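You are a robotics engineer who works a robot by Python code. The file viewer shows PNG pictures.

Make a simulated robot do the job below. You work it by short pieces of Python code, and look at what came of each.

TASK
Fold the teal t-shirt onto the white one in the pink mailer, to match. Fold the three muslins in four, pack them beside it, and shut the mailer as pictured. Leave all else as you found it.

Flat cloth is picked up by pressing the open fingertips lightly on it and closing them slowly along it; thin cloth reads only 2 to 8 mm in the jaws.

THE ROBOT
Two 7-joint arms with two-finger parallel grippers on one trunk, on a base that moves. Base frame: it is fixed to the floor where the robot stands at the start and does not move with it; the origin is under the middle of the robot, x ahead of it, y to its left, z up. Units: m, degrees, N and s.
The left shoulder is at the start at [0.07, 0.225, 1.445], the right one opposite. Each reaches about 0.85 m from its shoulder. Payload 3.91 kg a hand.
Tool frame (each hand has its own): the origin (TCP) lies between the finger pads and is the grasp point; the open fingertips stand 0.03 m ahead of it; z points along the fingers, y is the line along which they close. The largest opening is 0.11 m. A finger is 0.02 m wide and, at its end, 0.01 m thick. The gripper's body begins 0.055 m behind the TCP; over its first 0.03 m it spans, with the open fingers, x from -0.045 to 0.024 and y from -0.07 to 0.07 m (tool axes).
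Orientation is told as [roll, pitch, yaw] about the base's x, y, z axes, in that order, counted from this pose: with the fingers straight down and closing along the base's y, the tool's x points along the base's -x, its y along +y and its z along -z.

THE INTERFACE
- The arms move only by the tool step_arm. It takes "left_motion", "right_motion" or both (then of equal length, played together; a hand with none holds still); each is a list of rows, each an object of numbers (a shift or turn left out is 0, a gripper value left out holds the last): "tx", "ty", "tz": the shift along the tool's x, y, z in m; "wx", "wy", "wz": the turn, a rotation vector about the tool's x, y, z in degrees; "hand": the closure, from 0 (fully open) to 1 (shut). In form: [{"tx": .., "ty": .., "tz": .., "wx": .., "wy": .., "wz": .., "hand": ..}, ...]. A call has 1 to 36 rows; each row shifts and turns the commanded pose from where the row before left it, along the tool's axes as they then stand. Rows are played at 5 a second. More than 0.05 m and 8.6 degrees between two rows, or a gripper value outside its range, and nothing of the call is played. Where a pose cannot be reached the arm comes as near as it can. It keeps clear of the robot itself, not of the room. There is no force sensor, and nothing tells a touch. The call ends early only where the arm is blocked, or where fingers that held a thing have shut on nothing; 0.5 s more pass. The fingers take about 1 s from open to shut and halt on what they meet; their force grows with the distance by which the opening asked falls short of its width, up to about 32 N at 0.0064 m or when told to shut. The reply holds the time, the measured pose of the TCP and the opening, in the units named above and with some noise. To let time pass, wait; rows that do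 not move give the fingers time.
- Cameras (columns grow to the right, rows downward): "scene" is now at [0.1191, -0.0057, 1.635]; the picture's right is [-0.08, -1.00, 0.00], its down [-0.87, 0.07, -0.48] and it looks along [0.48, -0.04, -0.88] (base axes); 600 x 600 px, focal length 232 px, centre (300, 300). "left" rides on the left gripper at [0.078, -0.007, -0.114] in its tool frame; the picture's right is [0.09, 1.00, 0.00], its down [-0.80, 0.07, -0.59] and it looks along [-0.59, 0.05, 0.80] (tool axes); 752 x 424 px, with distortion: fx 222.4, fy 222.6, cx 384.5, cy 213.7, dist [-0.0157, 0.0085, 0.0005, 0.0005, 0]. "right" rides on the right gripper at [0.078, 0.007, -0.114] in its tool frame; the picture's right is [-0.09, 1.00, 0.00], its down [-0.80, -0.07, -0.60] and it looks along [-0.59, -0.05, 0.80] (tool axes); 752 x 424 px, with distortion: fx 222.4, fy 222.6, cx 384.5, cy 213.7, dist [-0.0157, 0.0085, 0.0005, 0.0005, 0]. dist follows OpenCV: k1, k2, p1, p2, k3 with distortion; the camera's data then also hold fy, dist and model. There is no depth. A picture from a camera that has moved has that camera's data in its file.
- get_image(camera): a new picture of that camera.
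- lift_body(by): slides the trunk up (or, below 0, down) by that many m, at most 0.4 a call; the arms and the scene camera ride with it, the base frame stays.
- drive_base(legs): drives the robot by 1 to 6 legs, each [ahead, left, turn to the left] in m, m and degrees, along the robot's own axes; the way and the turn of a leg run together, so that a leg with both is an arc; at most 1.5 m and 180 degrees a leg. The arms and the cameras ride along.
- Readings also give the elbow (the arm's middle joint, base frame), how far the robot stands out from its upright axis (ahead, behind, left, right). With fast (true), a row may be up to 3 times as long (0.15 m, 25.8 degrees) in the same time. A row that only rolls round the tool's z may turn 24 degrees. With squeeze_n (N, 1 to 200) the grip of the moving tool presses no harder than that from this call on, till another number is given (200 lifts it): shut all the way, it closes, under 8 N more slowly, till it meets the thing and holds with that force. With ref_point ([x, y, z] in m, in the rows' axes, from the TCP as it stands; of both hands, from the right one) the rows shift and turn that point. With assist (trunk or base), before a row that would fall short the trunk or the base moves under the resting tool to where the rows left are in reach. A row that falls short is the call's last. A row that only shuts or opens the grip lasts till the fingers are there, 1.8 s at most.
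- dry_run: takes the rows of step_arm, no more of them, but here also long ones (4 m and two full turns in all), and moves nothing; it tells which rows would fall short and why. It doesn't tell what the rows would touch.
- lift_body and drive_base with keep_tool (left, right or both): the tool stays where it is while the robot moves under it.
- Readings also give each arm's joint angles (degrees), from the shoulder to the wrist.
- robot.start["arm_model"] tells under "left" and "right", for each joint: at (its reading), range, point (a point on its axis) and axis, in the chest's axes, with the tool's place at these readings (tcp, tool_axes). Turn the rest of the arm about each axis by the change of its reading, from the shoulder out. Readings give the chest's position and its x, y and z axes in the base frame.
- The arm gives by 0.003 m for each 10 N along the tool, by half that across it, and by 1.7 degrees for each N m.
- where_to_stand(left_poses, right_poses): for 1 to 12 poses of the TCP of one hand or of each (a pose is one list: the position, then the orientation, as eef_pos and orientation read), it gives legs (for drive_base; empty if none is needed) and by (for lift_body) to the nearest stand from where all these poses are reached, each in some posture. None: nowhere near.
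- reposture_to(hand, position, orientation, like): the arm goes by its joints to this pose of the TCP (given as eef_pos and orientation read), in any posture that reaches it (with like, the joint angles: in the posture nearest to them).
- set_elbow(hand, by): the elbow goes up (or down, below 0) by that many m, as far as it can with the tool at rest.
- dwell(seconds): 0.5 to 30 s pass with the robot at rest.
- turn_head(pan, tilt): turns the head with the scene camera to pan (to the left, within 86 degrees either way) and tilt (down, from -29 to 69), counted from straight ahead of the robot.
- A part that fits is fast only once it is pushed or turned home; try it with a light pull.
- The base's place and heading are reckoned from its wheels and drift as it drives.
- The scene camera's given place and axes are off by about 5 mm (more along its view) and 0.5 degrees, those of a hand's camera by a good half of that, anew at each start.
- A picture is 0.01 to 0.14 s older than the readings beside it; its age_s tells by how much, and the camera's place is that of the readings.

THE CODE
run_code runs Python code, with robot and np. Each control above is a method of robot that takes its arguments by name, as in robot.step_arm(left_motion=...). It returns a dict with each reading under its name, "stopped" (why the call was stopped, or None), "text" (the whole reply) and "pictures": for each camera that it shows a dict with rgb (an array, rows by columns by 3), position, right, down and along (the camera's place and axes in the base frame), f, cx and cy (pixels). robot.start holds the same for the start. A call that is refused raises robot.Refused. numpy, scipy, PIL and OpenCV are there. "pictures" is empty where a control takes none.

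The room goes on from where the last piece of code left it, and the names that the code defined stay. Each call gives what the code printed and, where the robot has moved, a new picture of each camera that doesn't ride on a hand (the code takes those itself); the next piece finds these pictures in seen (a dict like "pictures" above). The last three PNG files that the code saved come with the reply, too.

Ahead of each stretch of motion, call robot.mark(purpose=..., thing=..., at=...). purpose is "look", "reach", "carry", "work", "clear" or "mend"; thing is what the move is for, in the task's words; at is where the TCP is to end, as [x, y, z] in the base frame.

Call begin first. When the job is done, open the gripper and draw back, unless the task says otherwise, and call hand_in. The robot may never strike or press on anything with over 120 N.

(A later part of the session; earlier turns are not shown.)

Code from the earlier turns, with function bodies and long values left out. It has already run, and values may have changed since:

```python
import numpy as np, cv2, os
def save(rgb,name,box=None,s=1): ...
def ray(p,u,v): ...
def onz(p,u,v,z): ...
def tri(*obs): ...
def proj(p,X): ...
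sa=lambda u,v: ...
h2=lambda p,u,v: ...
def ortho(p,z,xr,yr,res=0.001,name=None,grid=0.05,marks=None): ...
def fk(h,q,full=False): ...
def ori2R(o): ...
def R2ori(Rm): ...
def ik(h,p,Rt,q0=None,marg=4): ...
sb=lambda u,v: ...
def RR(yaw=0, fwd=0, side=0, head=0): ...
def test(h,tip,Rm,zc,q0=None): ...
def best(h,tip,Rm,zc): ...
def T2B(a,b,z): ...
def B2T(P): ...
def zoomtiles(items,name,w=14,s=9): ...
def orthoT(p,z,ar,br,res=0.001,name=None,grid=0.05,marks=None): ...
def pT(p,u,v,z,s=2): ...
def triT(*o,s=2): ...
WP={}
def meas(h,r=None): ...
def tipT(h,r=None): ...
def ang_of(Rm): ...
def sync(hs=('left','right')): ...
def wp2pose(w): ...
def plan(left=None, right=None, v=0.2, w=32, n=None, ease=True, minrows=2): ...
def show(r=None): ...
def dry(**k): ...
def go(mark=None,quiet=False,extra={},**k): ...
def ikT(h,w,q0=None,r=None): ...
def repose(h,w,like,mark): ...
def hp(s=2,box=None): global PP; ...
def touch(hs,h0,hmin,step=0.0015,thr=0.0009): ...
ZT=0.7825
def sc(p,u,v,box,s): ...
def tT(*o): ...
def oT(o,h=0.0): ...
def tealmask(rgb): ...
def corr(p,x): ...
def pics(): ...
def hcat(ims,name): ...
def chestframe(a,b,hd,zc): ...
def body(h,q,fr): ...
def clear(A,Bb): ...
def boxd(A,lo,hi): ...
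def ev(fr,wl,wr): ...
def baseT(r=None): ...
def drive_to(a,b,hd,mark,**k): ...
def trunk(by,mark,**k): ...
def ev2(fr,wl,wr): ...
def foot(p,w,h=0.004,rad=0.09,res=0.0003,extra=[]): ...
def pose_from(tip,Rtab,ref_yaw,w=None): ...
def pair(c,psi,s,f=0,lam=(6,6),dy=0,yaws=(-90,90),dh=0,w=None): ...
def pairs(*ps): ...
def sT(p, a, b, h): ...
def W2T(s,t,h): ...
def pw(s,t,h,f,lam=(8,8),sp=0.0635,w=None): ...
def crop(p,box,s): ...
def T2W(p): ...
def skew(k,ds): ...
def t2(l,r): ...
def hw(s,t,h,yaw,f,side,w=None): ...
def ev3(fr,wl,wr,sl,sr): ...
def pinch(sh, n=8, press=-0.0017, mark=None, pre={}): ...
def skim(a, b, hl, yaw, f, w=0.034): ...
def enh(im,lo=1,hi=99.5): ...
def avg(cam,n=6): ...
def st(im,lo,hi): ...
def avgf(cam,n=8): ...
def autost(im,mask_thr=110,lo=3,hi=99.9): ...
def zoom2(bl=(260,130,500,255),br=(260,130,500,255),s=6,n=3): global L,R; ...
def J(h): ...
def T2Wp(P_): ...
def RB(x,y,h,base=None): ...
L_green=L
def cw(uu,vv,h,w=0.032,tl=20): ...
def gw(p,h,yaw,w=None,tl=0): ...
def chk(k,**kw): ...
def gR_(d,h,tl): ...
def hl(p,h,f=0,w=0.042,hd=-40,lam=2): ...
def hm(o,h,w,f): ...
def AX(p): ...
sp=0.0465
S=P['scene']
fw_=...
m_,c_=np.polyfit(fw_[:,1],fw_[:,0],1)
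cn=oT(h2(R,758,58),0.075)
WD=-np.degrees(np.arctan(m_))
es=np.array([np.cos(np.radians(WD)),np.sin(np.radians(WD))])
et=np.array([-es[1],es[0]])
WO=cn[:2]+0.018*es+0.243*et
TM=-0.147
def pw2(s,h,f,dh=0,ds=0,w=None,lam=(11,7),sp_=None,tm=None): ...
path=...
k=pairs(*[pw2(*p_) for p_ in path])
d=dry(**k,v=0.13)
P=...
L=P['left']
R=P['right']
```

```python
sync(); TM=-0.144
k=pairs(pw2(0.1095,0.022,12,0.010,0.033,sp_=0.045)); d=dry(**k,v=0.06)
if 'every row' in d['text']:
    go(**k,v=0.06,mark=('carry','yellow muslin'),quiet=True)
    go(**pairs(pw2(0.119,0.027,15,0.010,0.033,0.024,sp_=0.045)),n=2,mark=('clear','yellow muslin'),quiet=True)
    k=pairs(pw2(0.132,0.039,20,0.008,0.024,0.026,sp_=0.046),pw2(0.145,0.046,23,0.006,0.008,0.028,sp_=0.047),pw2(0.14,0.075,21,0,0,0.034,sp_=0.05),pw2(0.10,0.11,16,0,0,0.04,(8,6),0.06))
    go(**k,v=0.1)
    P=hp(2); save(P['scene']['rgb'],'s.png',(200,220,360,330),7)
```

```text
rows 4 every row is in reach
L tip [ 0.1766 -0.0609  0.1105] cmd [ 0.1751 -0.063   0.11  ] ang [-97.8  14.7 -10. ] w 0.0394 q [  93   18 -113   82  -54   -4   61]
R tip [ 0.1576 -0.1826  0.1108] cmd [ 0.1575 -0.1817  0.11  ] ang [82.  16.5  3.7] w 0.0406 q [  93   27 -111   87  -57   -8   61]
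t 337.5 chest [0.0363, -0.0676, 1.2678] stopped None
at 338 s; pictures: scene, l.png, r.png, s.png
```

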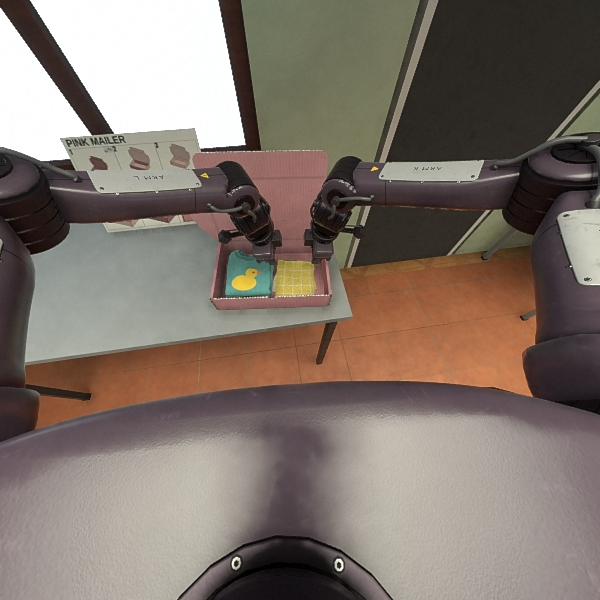

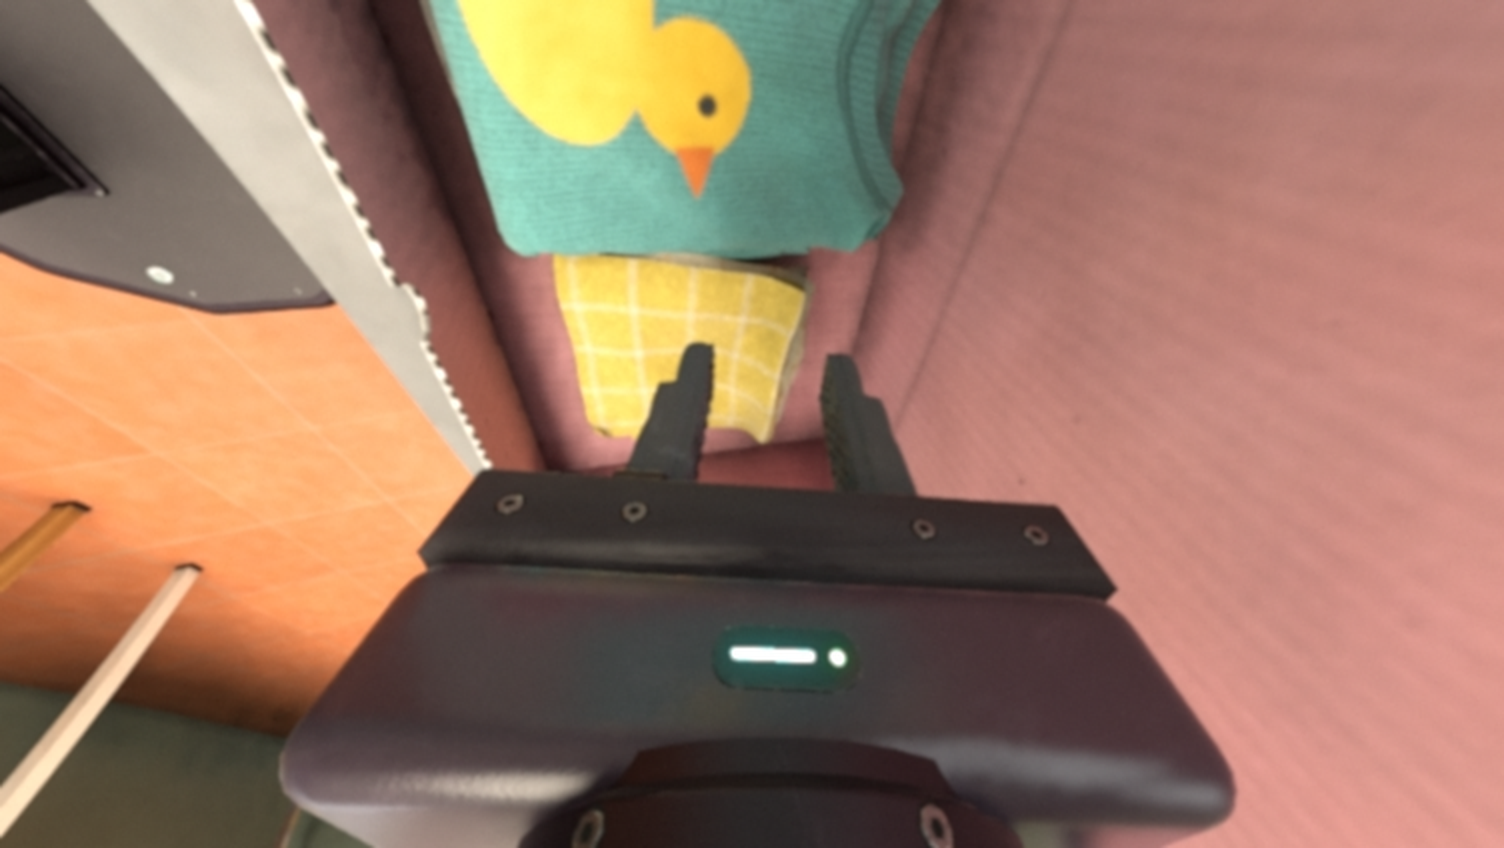

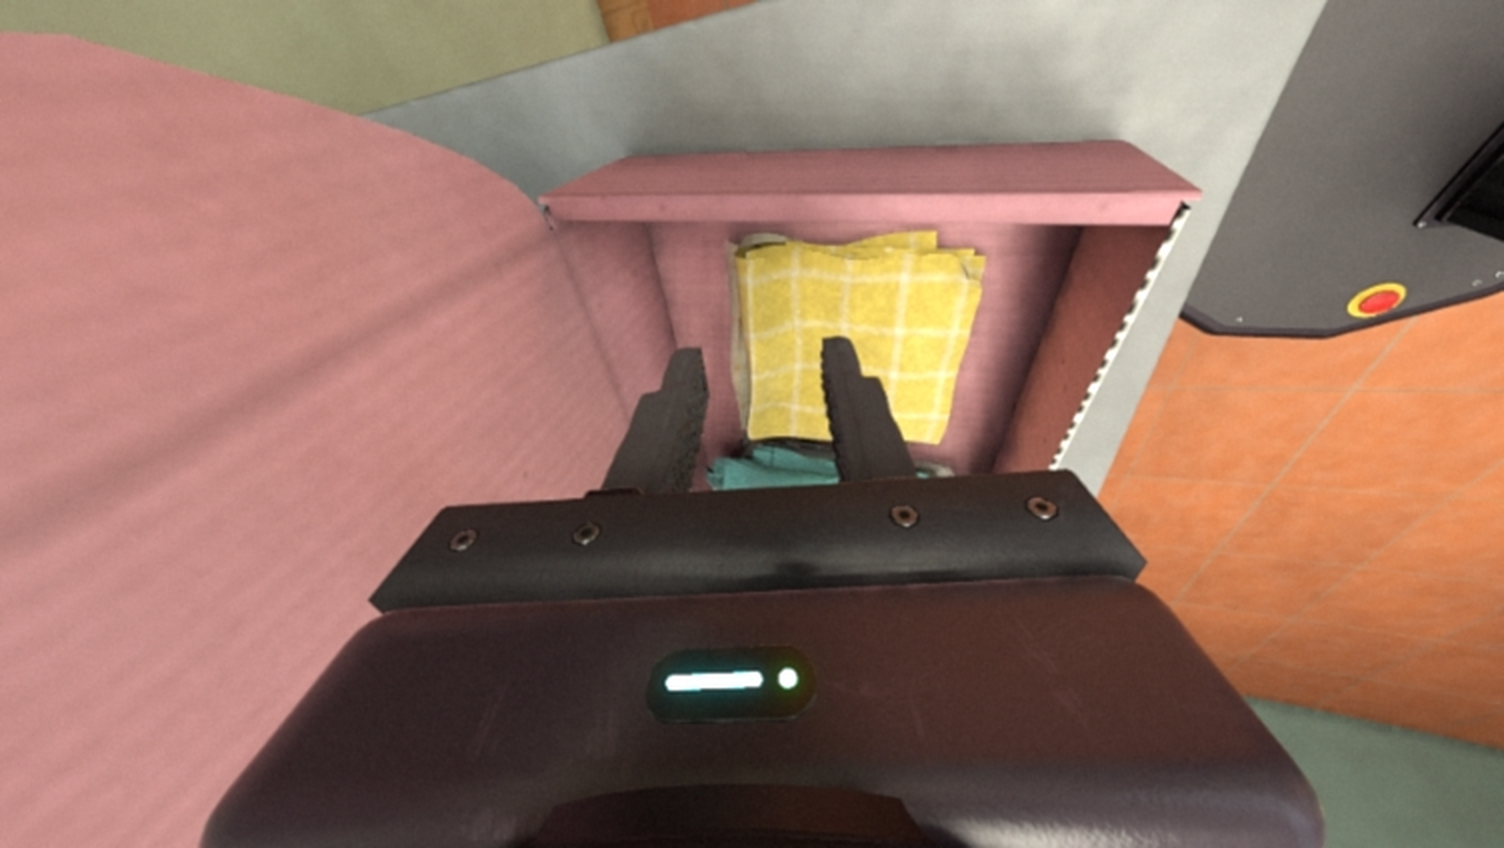

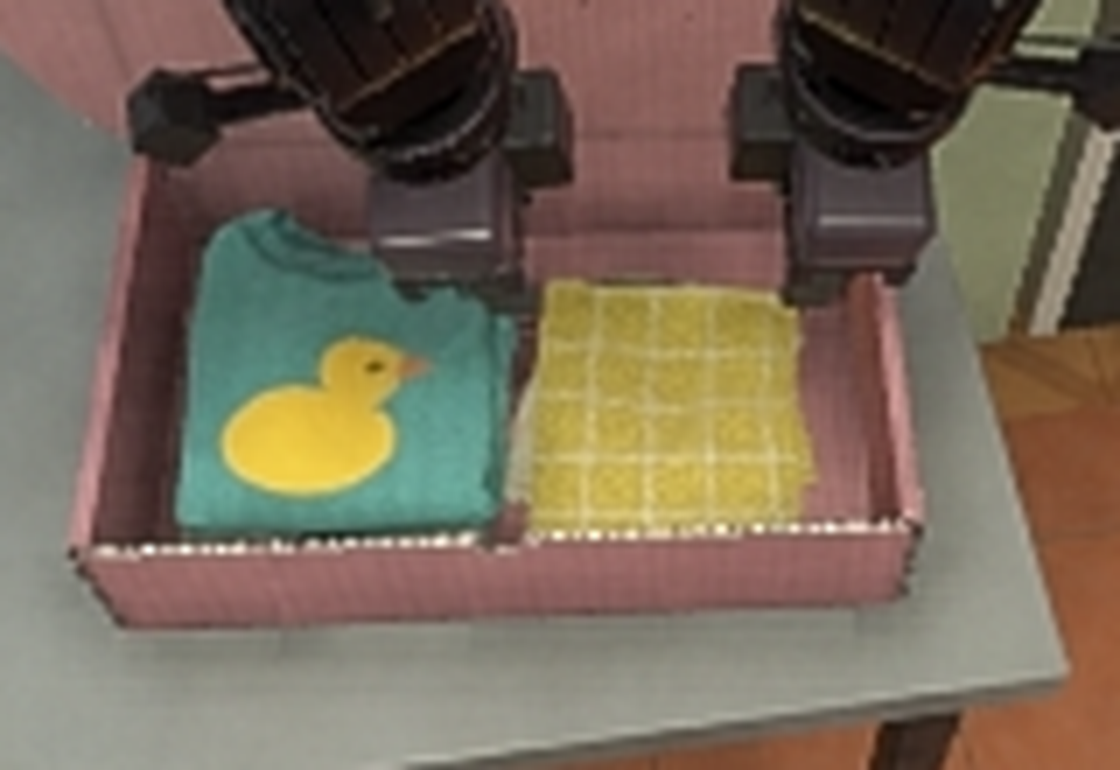

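```python
L=P['left'];R=P['right']
print('BL',T2W(tT(h2(R,750,439),h2(L,806,290))[0]),'BR',T2W(tT(h2(R,738,254),h2(L,765,443))[0]),'corners',[T2W(oT(h2(R,*q),0.01)) for q in [(985,257),(975,250),(937,231),(939,444)]])
hd=baseT()[2]
wl=pose_from(RB(0.44,0.24,0.16),RR(-70,15,0,hd),-70+hd,0.04); wr=pose_from(RB(0.43,-0.2,0.16),RR(90,15,0,hd),90+hd,0.04)
k=dict(left=wl,right=wr); d=dry(**k,v=0.25,w=40)
a1=orthoT(L_green,ZT+0.003,(0.34,0.64),(0.88,1.2),0.0004,'o.png',0.02)
```

```text
BL [ 0.1421 -0.0911  0.0384] BR [ 0.1351 -0.2129  0.0297] corners [array([ 0.0203, -0.206 ,  0.01  ]), array([ 0.0254, -0.2092,  0.01  ]), array([ 0.044 , -0.2178,  0.01  ]), array([ 0.0206, -0.0801,  0.01  ])]
rows 7 every row is in reach
at 338 s; pictures: scene, o.png
```

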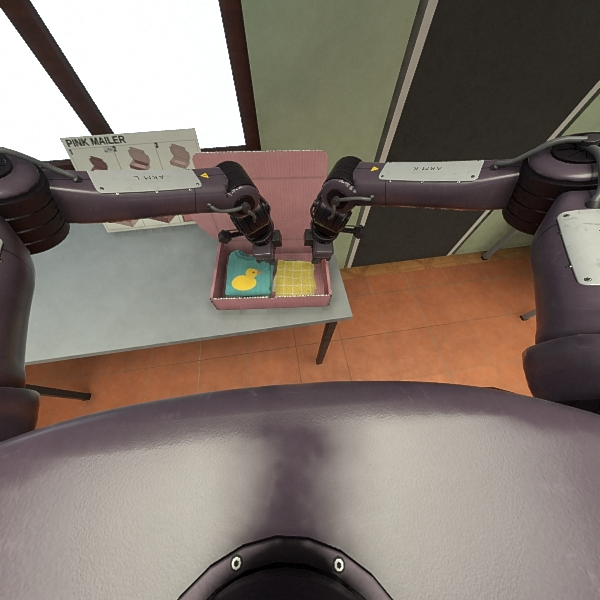

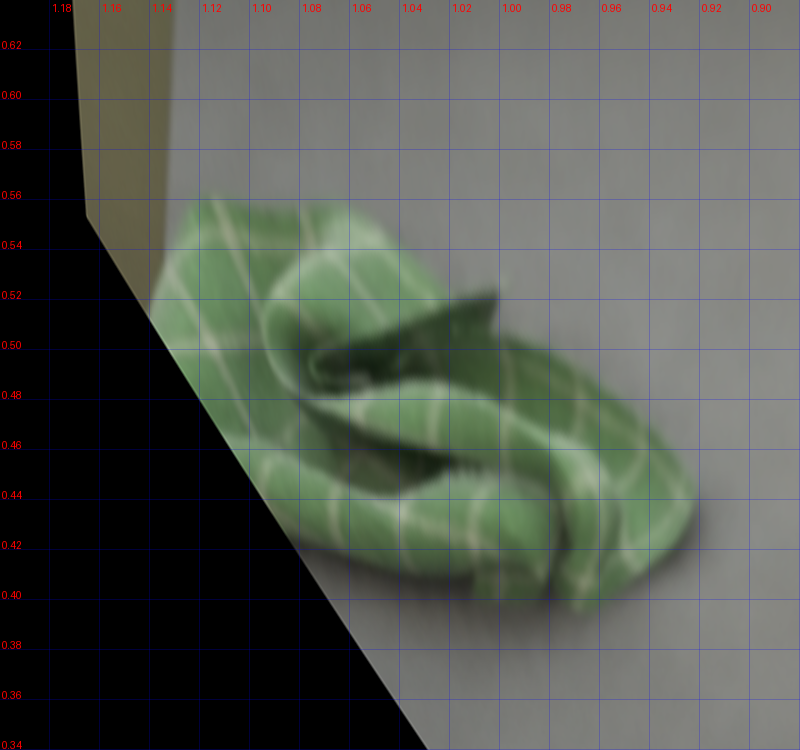

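```python
wl=pose_from(RB(0.44,0.31,0.16),RR(-80,18,0,hd),-80+hd,0.04); wr=pose_from(RB(0.43,-0.2,0.16),RR(90,15,0,hd),90+hd,0.04)
k=dict(left=[hw(0.06,-0.05,0.14,-88,17,-6,0.04),wl],right=[hw(0.06,-0.22,0.135,90,16,4,0.04),wr]); d=dry(**k,v=0.25,w=40)
if 'every row' in d['text']:
    go(**k,v=0.25,w=40,mark=('clear','yellow muslin'),extra=dict(squeeze_n=200))
    drive_to(-0.235,0.81,0,('reach','green muslin','left'))
    P=hp(2); save(P['scene']['rgb'],'s.png',None,2)
```

```text
rows 9 every row is in reach
L tip [0.0644 0.2342 0.161 ] cmd [0.0657 0.2332 0.16  ] ang [-85.7  17.9  -1.7] w 0.0394 q [ 108   77 -119  124  -66  -16   54]
R tip [-0.0006 -0.2729  0.1603] cmd [-0.001  -0.2725  0.16  ] ang [83.7 14.7 -1.7] w 0.0406 q [ 102   54 -112  125  -71  -15   69]
t 339.8 chest [0.0349, -0.067, 1.2677] stopped None
base [-0.245  0.799  0.7  ]
L tip [0.1873 1.1179 0.1611] cmd [0.1873 1.1179 0.1611] ang [-78.8  17.9   0.6] w 0.0394 q [ 108   77 -119  124  -66  -16   54]
R tip [0.1874 0.6071 0.1608] cmd [0.1874 0.6071 0.1608] ang [90.7 14.8  0.2] w 0.0406 q [ 102   54 -112  125  -71  -15   69]
t 344.9 chest [0.112, 0.772, 1.2677] stopped None
at 345 s; pictures: scene, l.png, r.png, s.png
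```

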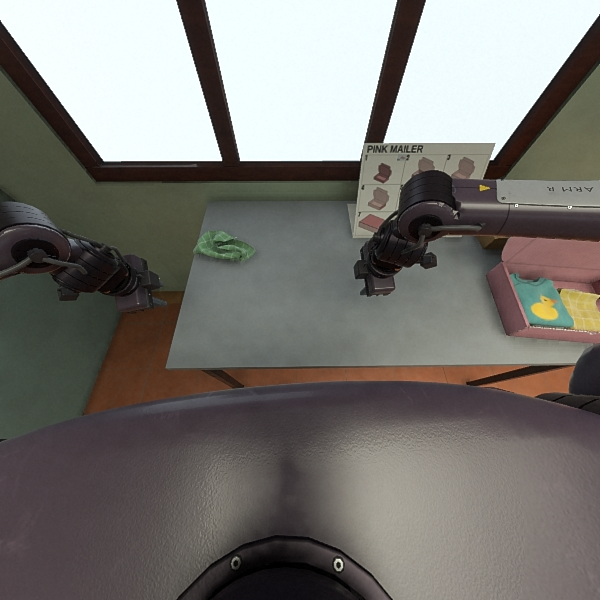

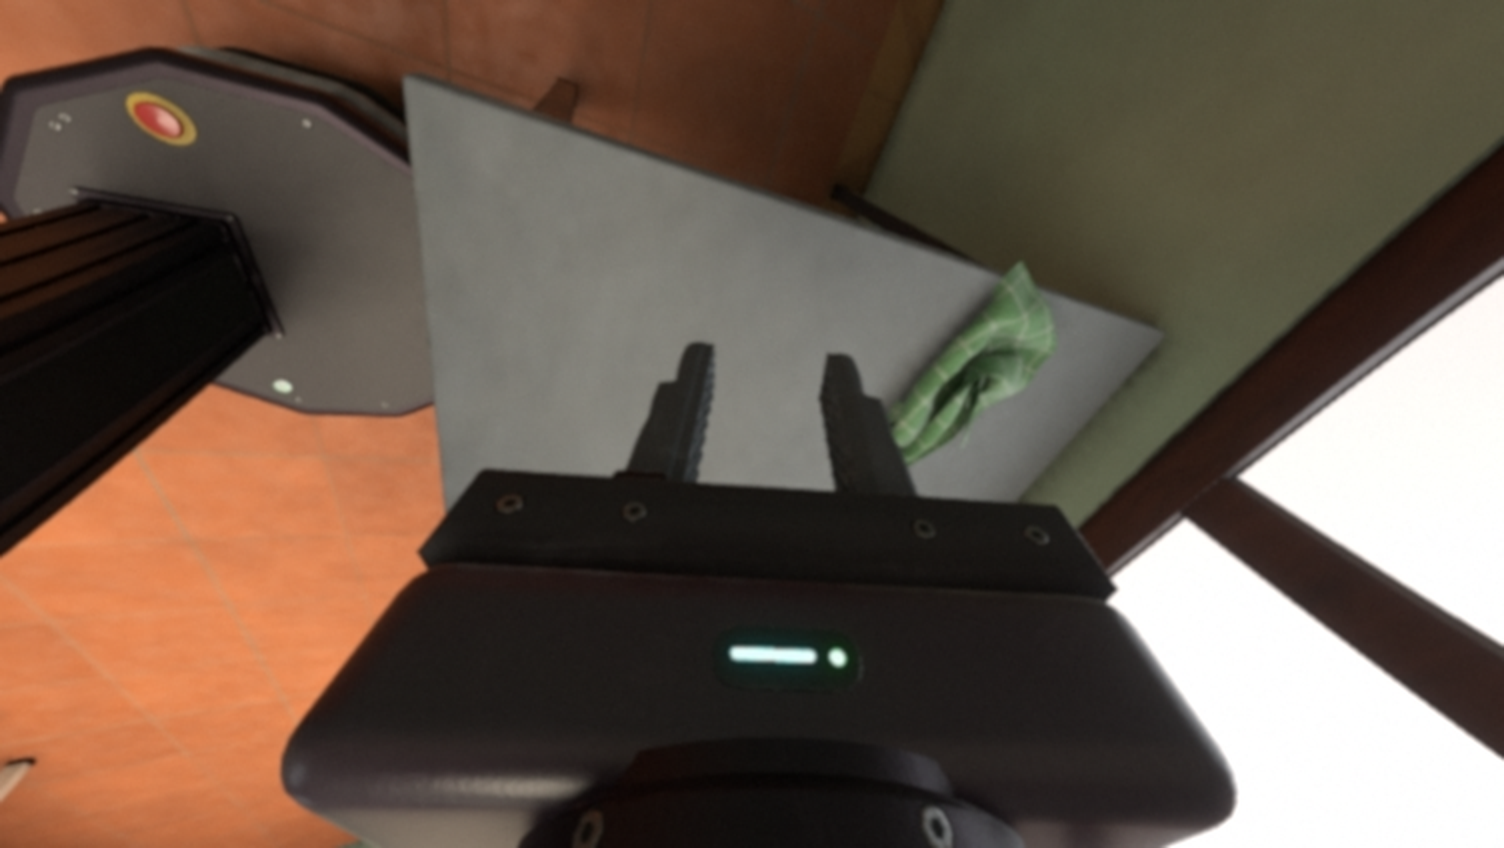

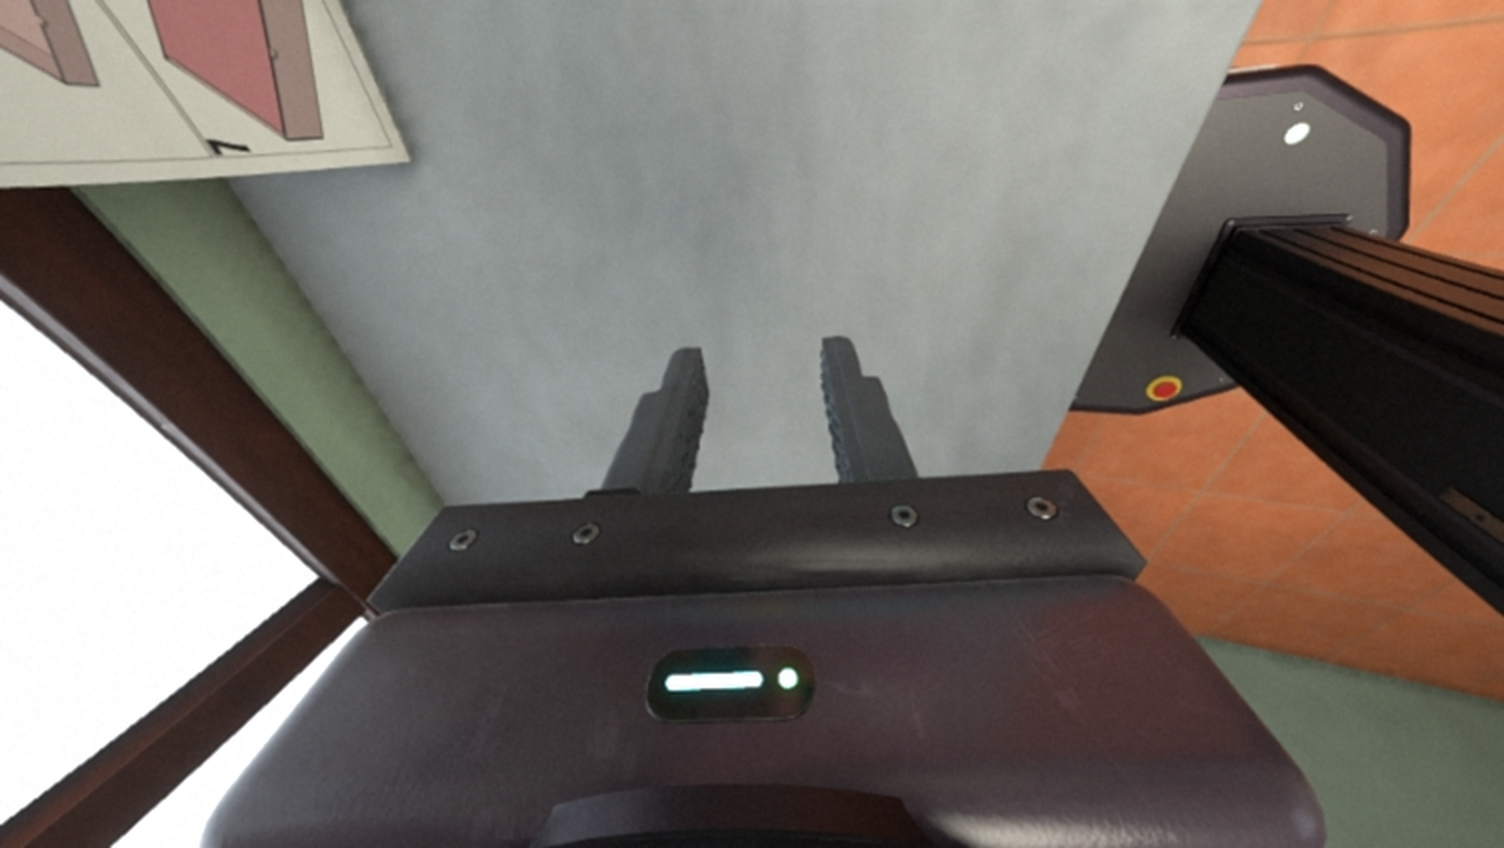

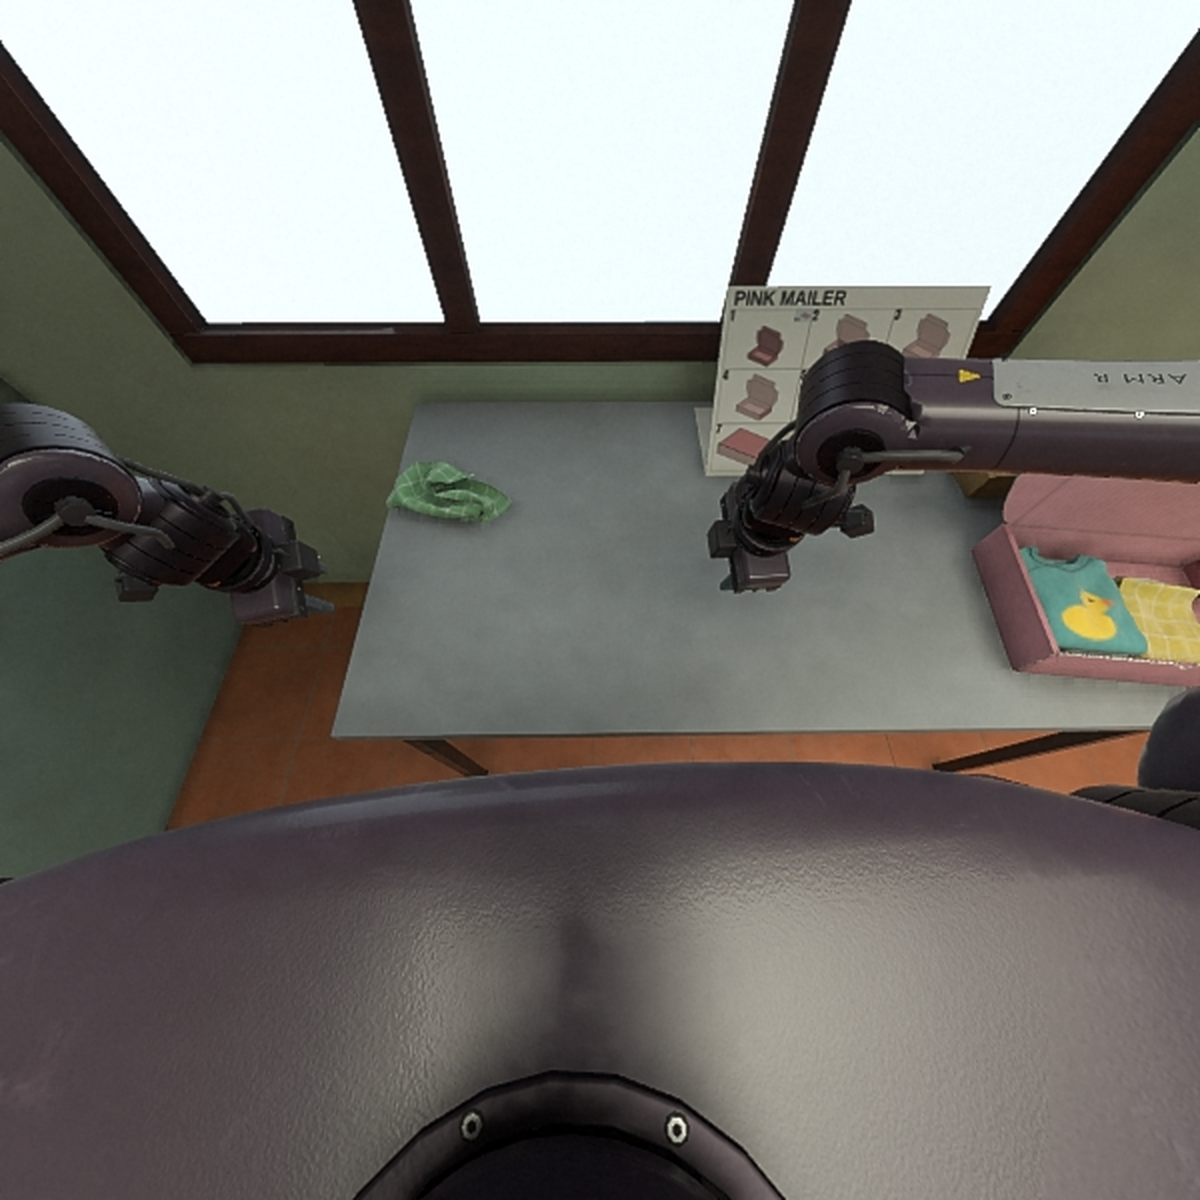

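```python
L=avgf('left',8); L1=L
Ss=[pics()['scene'] for i in range(10)]; S=dict(Ss[-1]); S['rgb']=np.mean([s['rgb'].astype(float) for s in Ss],0).round().astype(np.uint8); S1=S
save(st(L['f32'],20,170),'l.png',(430,120,540,240),10)
save(st(S['rgb'],20,180),'s.png',(188,222,262,270),18)
orthoT(S,ZT+0.003,(0.36,0.62),(0.88,1.2),0.0004,'o.png',0.02)
```

```text
at 345 s; pictures: l.png, s.png, o.png
```

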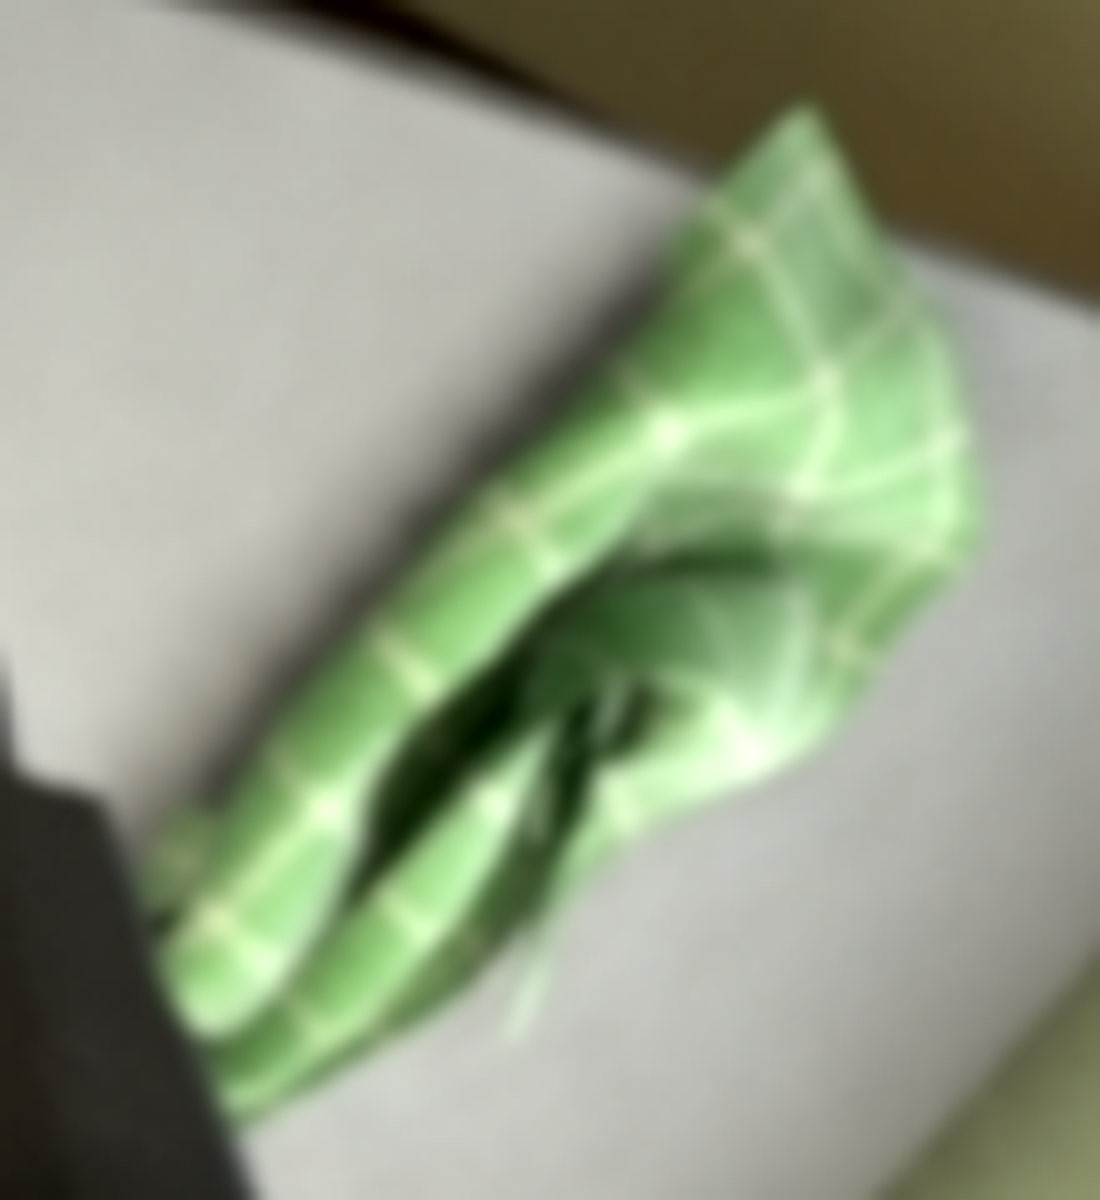

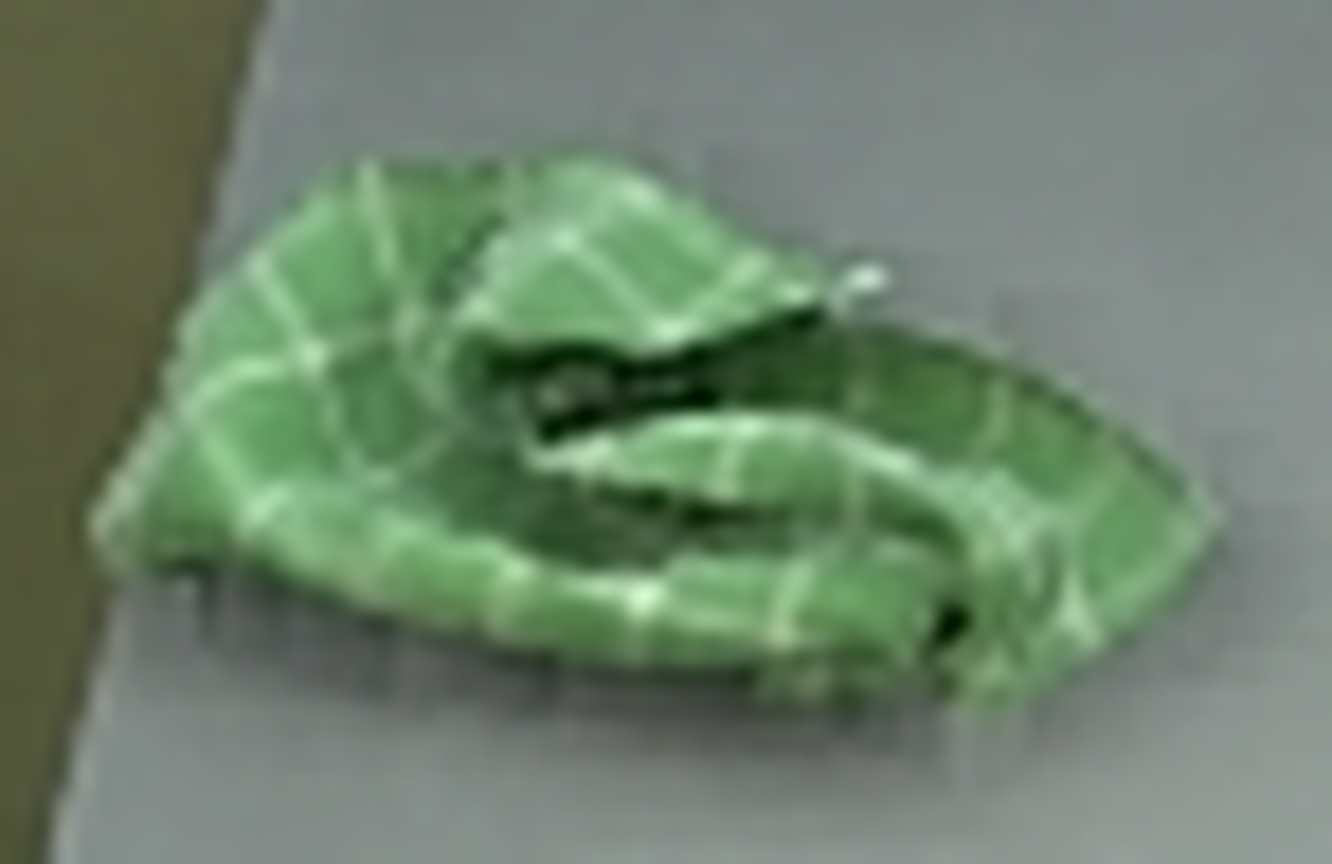

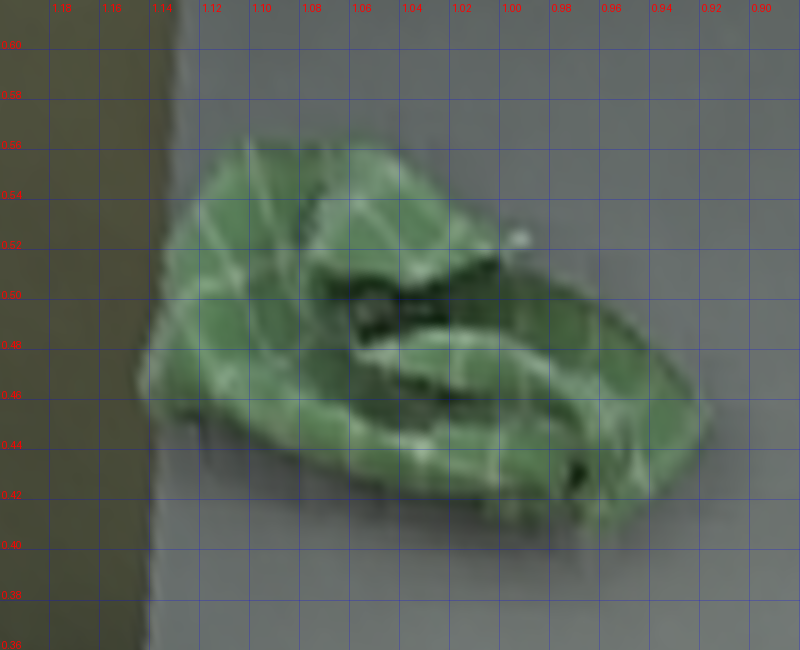

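```python
w=gw((0.42,1.04),0.12,-15,0.04,20); d=dry(left=w,v=0.22,w=42)
if 'every row' in d['text']:
    go(left=w,v=0.22,w=42,mark=('reach','green muslin'))
    L=avgf('left',6); L2=L; save(st(L['f32'],10,200),'l.png',(240,110,520,255),5)
    orthoT(L,ZT+0.003,(0.36,0.62),(0.88,1.2),0.0003,'o.png',0.02)
```

```text
rows 9 every row is in reach
L tip [0.4196 1.0404 0.12  ] cmd [0.42 1.04 0.12] ang [-13.8  19.5  -5. ] w 0.0394 q [  90   36 -108   68  -54    0  109]
R tip [0.1871 0.6068 0.1609] cmd [0.1874 0.6071 0.1608] ang [90.7 14.8  0.2] w 0.0406 q [ 102   54 -112  126  -71  -15   69]
t 347.2 chest [0.1129, 0.7716, 1.2675] stopped None
at 347 s; pictures: scene, l.png, o.png
```

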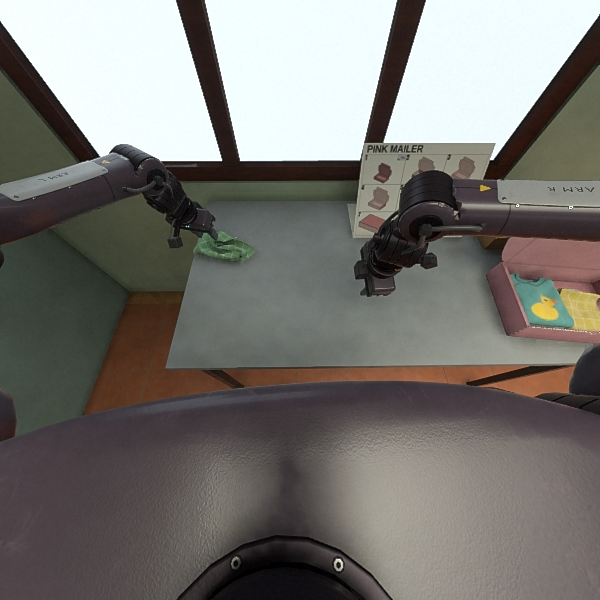

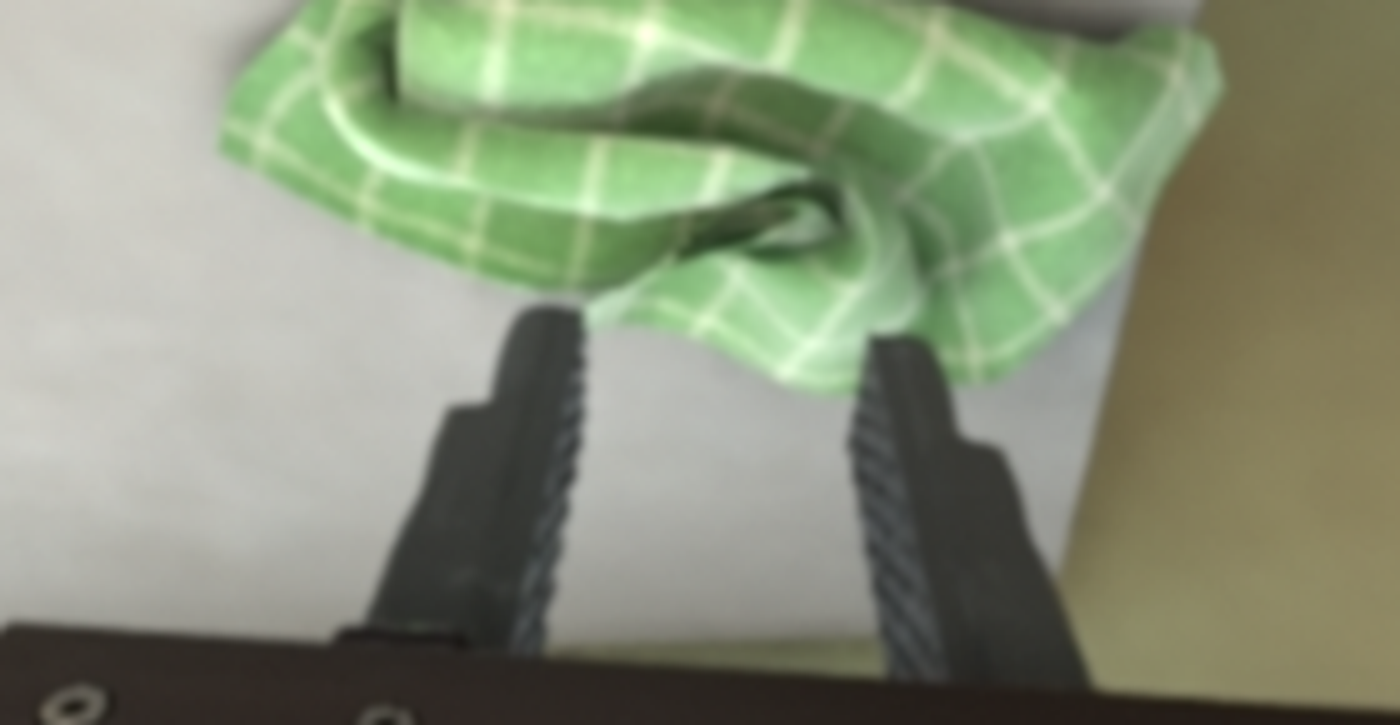

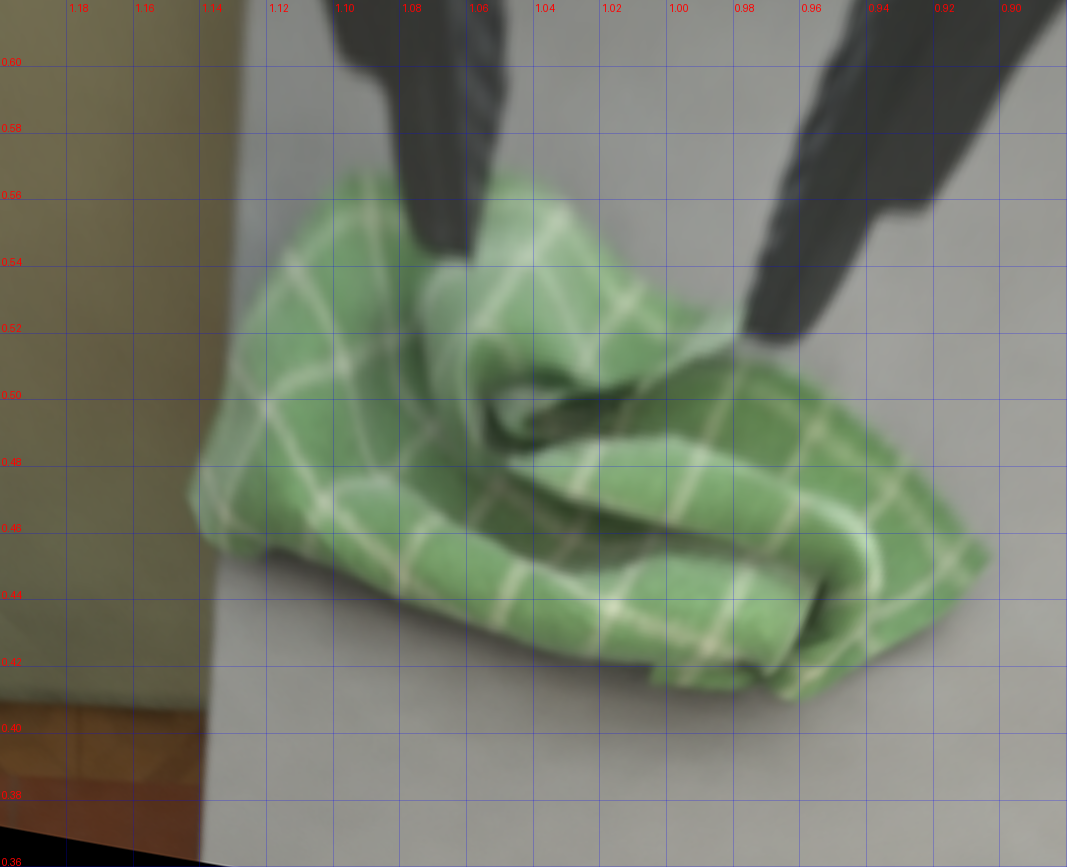

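```python
sync()
k=dict(left=[gw((0.44,0.925),0.05,-10,0.0,21),gw((0.456,0.918),0.012,-10,0.0,22),gw((0.457,0.918),0.0004,-10,0.0,22)],
       right=[[0.185,0.53,0.14],[0.185,0.505,0.13],[0.185,0.50,0.13]])
d=dry(**k,v=0.14)
if 'every row' in d['text']:
    go(**k,v=0.14,mark=('reach','green muslin','left'))
    print('give',tipT('left')[2]-WP['left'][2])
    L=avgf('left',2); save(st(L['f32'],10,220),'l.png',(280,90,600,255),4)
```

```text
rows 8 every row is in reach
L tip [0.4578 0.9166 0.0028] cmd [4.57e-01 9.18e-01 4.00e-04] ang [-9.6 21.7 -3.8] w 0.0 q [  74    6 -109   33  -44    0  112]
R tip [0.1844 0.4995 0.1295] cmd [0.185 0.5   0.13 ] ang [90.7 14.8  0.2] w 0.0406 q [ 100   75 -115  122  -64  -17   44]
t 349.4 chest [0.1123, 0.7703, 1.2665] stopped None
give 0.0023844843629964975
at 349 s; pictures: scene, l.png
```

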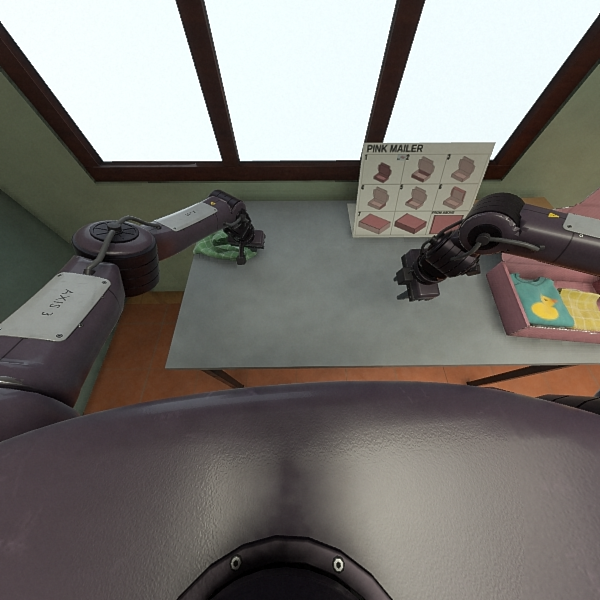

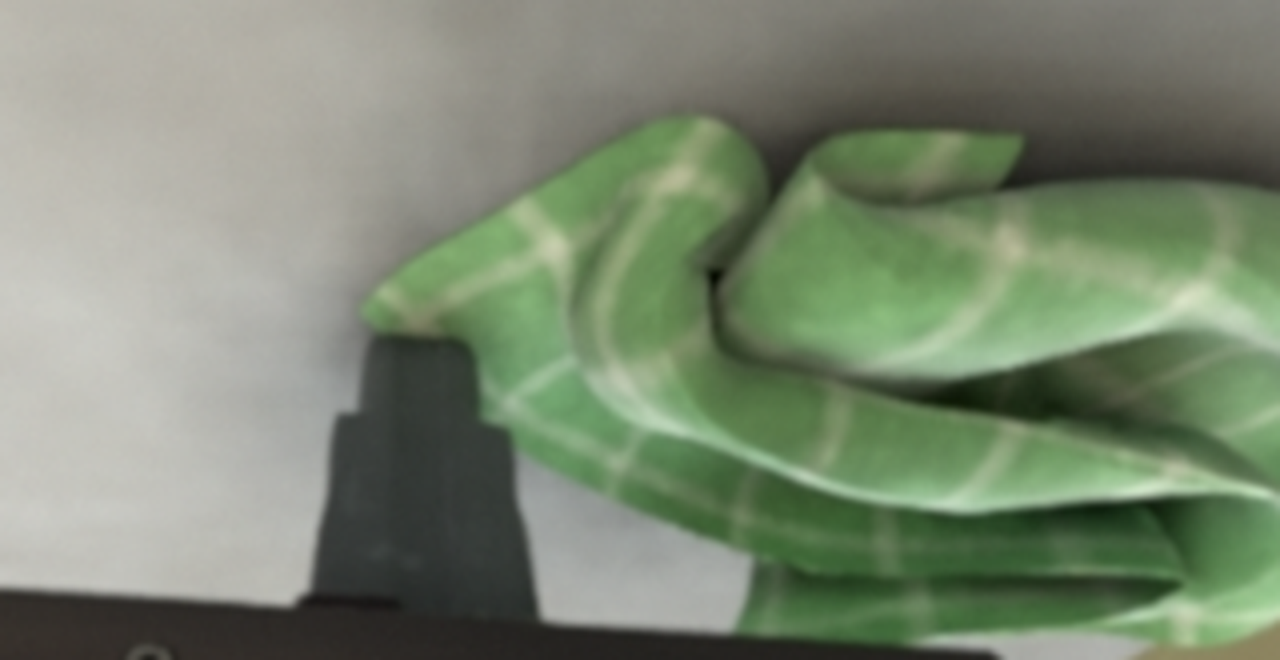

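```python
k=dict(left=[[0.44,0.885,0.0004],[0.405,0.835,0.0004]]); d=dry(**k,v=0.1)
if 'every row' in d['text']:
    go(**k,v=0.1,mark=('carry','green muslin'))
    L=avgf('left',2); save(st(L['f32'],10,220),'l.png',(330,60,752,290),3)
```

```text
rows 6 every row is in reach
L tip [0.4062 0.8337 0.0029] cmd [4.05e-01 8.35e-01 4.00e-04] ang [-9.6 21.8 -3.8] w 0.0 q [  74    5 -108   48  -47  -12  123]
R tip [0.1844 0.4995 0.1295] cmd [0.185 0.5   0.13 ] ang [90.7 14.8  0.2] w 0.0406 q [ 100   75 -115  122  -64  -17   44]
t 351.1 chest [0.1122, 0.7702, 1.2672] stopped None
at 351 s; pictures: scene, l.png
```

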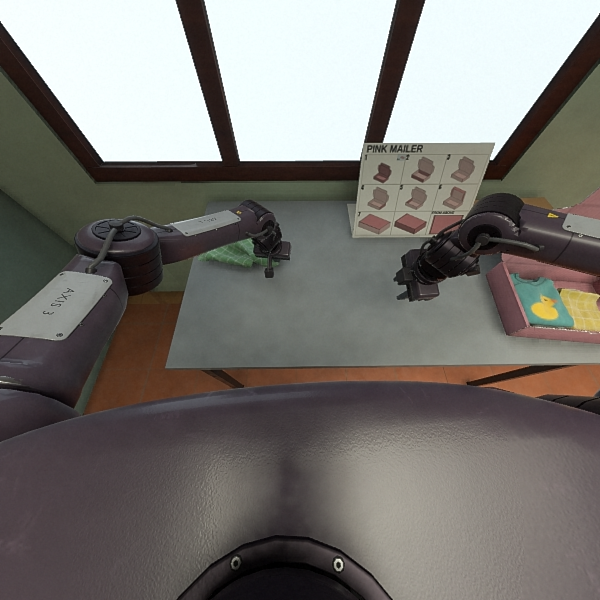

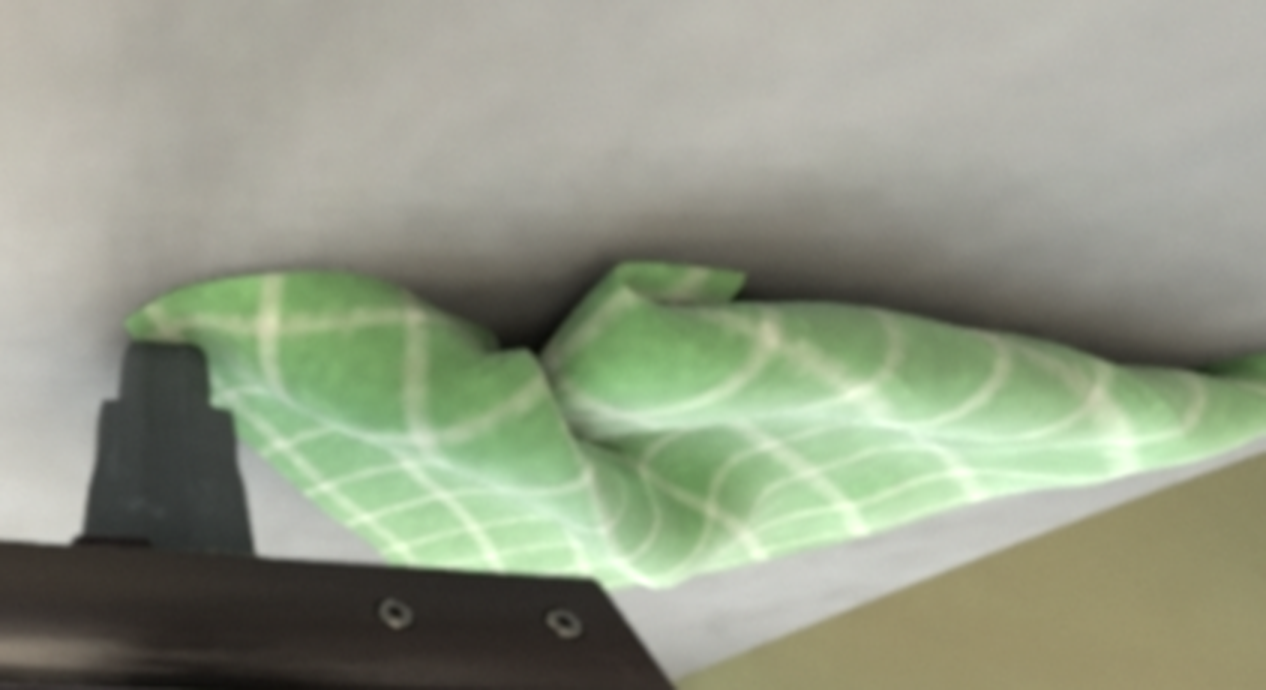

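```python
k=dict(left=[gw((0.30,0.745),0.0003,-22,0.0,22),gw((0.15,0.68),0.0003,-38,0.0,22)]); d=dry(**k,v=0.14)
k2=dict(k,right=[list(WP['right'])]*2)
if 'every row' in d['text'] and chk(k2,v=0.14)>0.02:
    go(**k,v=0.14,mark=('carry','green muslin'))
    P=hp(2); S=P['scene']; orthoT(S,ZT+0.003,(0.08,0.55),(0.56,1.08),0.0005,'o.png',0.05)
```

```text
rows 12 every row is in reach
min clear 0.13 lid 0.224 (0, 0, 0.13, [72, 1, -112, 89, -50, -33, 131], [100, 75, -115, 122, -64, -17, 44])
L tip [0.15   0.6793 0.003 ] cmd [1.5e-01 6.8e-01 3.0e-04] ang [-36.1  17.8 -13.3] w 0.0 q [  72    1 -112   89  -50  -34  132]
R tip [0.1845 0.4996 0.1296] cmd [0.185 0.5   0.13 ] ang [90.7 14.8  0.2] w 0.0406 q [ 100   75 -116  122  -64  -17   44]
t 353.9 chest [0.112, 0.7701, 1.2678] stopped None
at 354 s; pictures: scene, l.png, r.png, o.png
```

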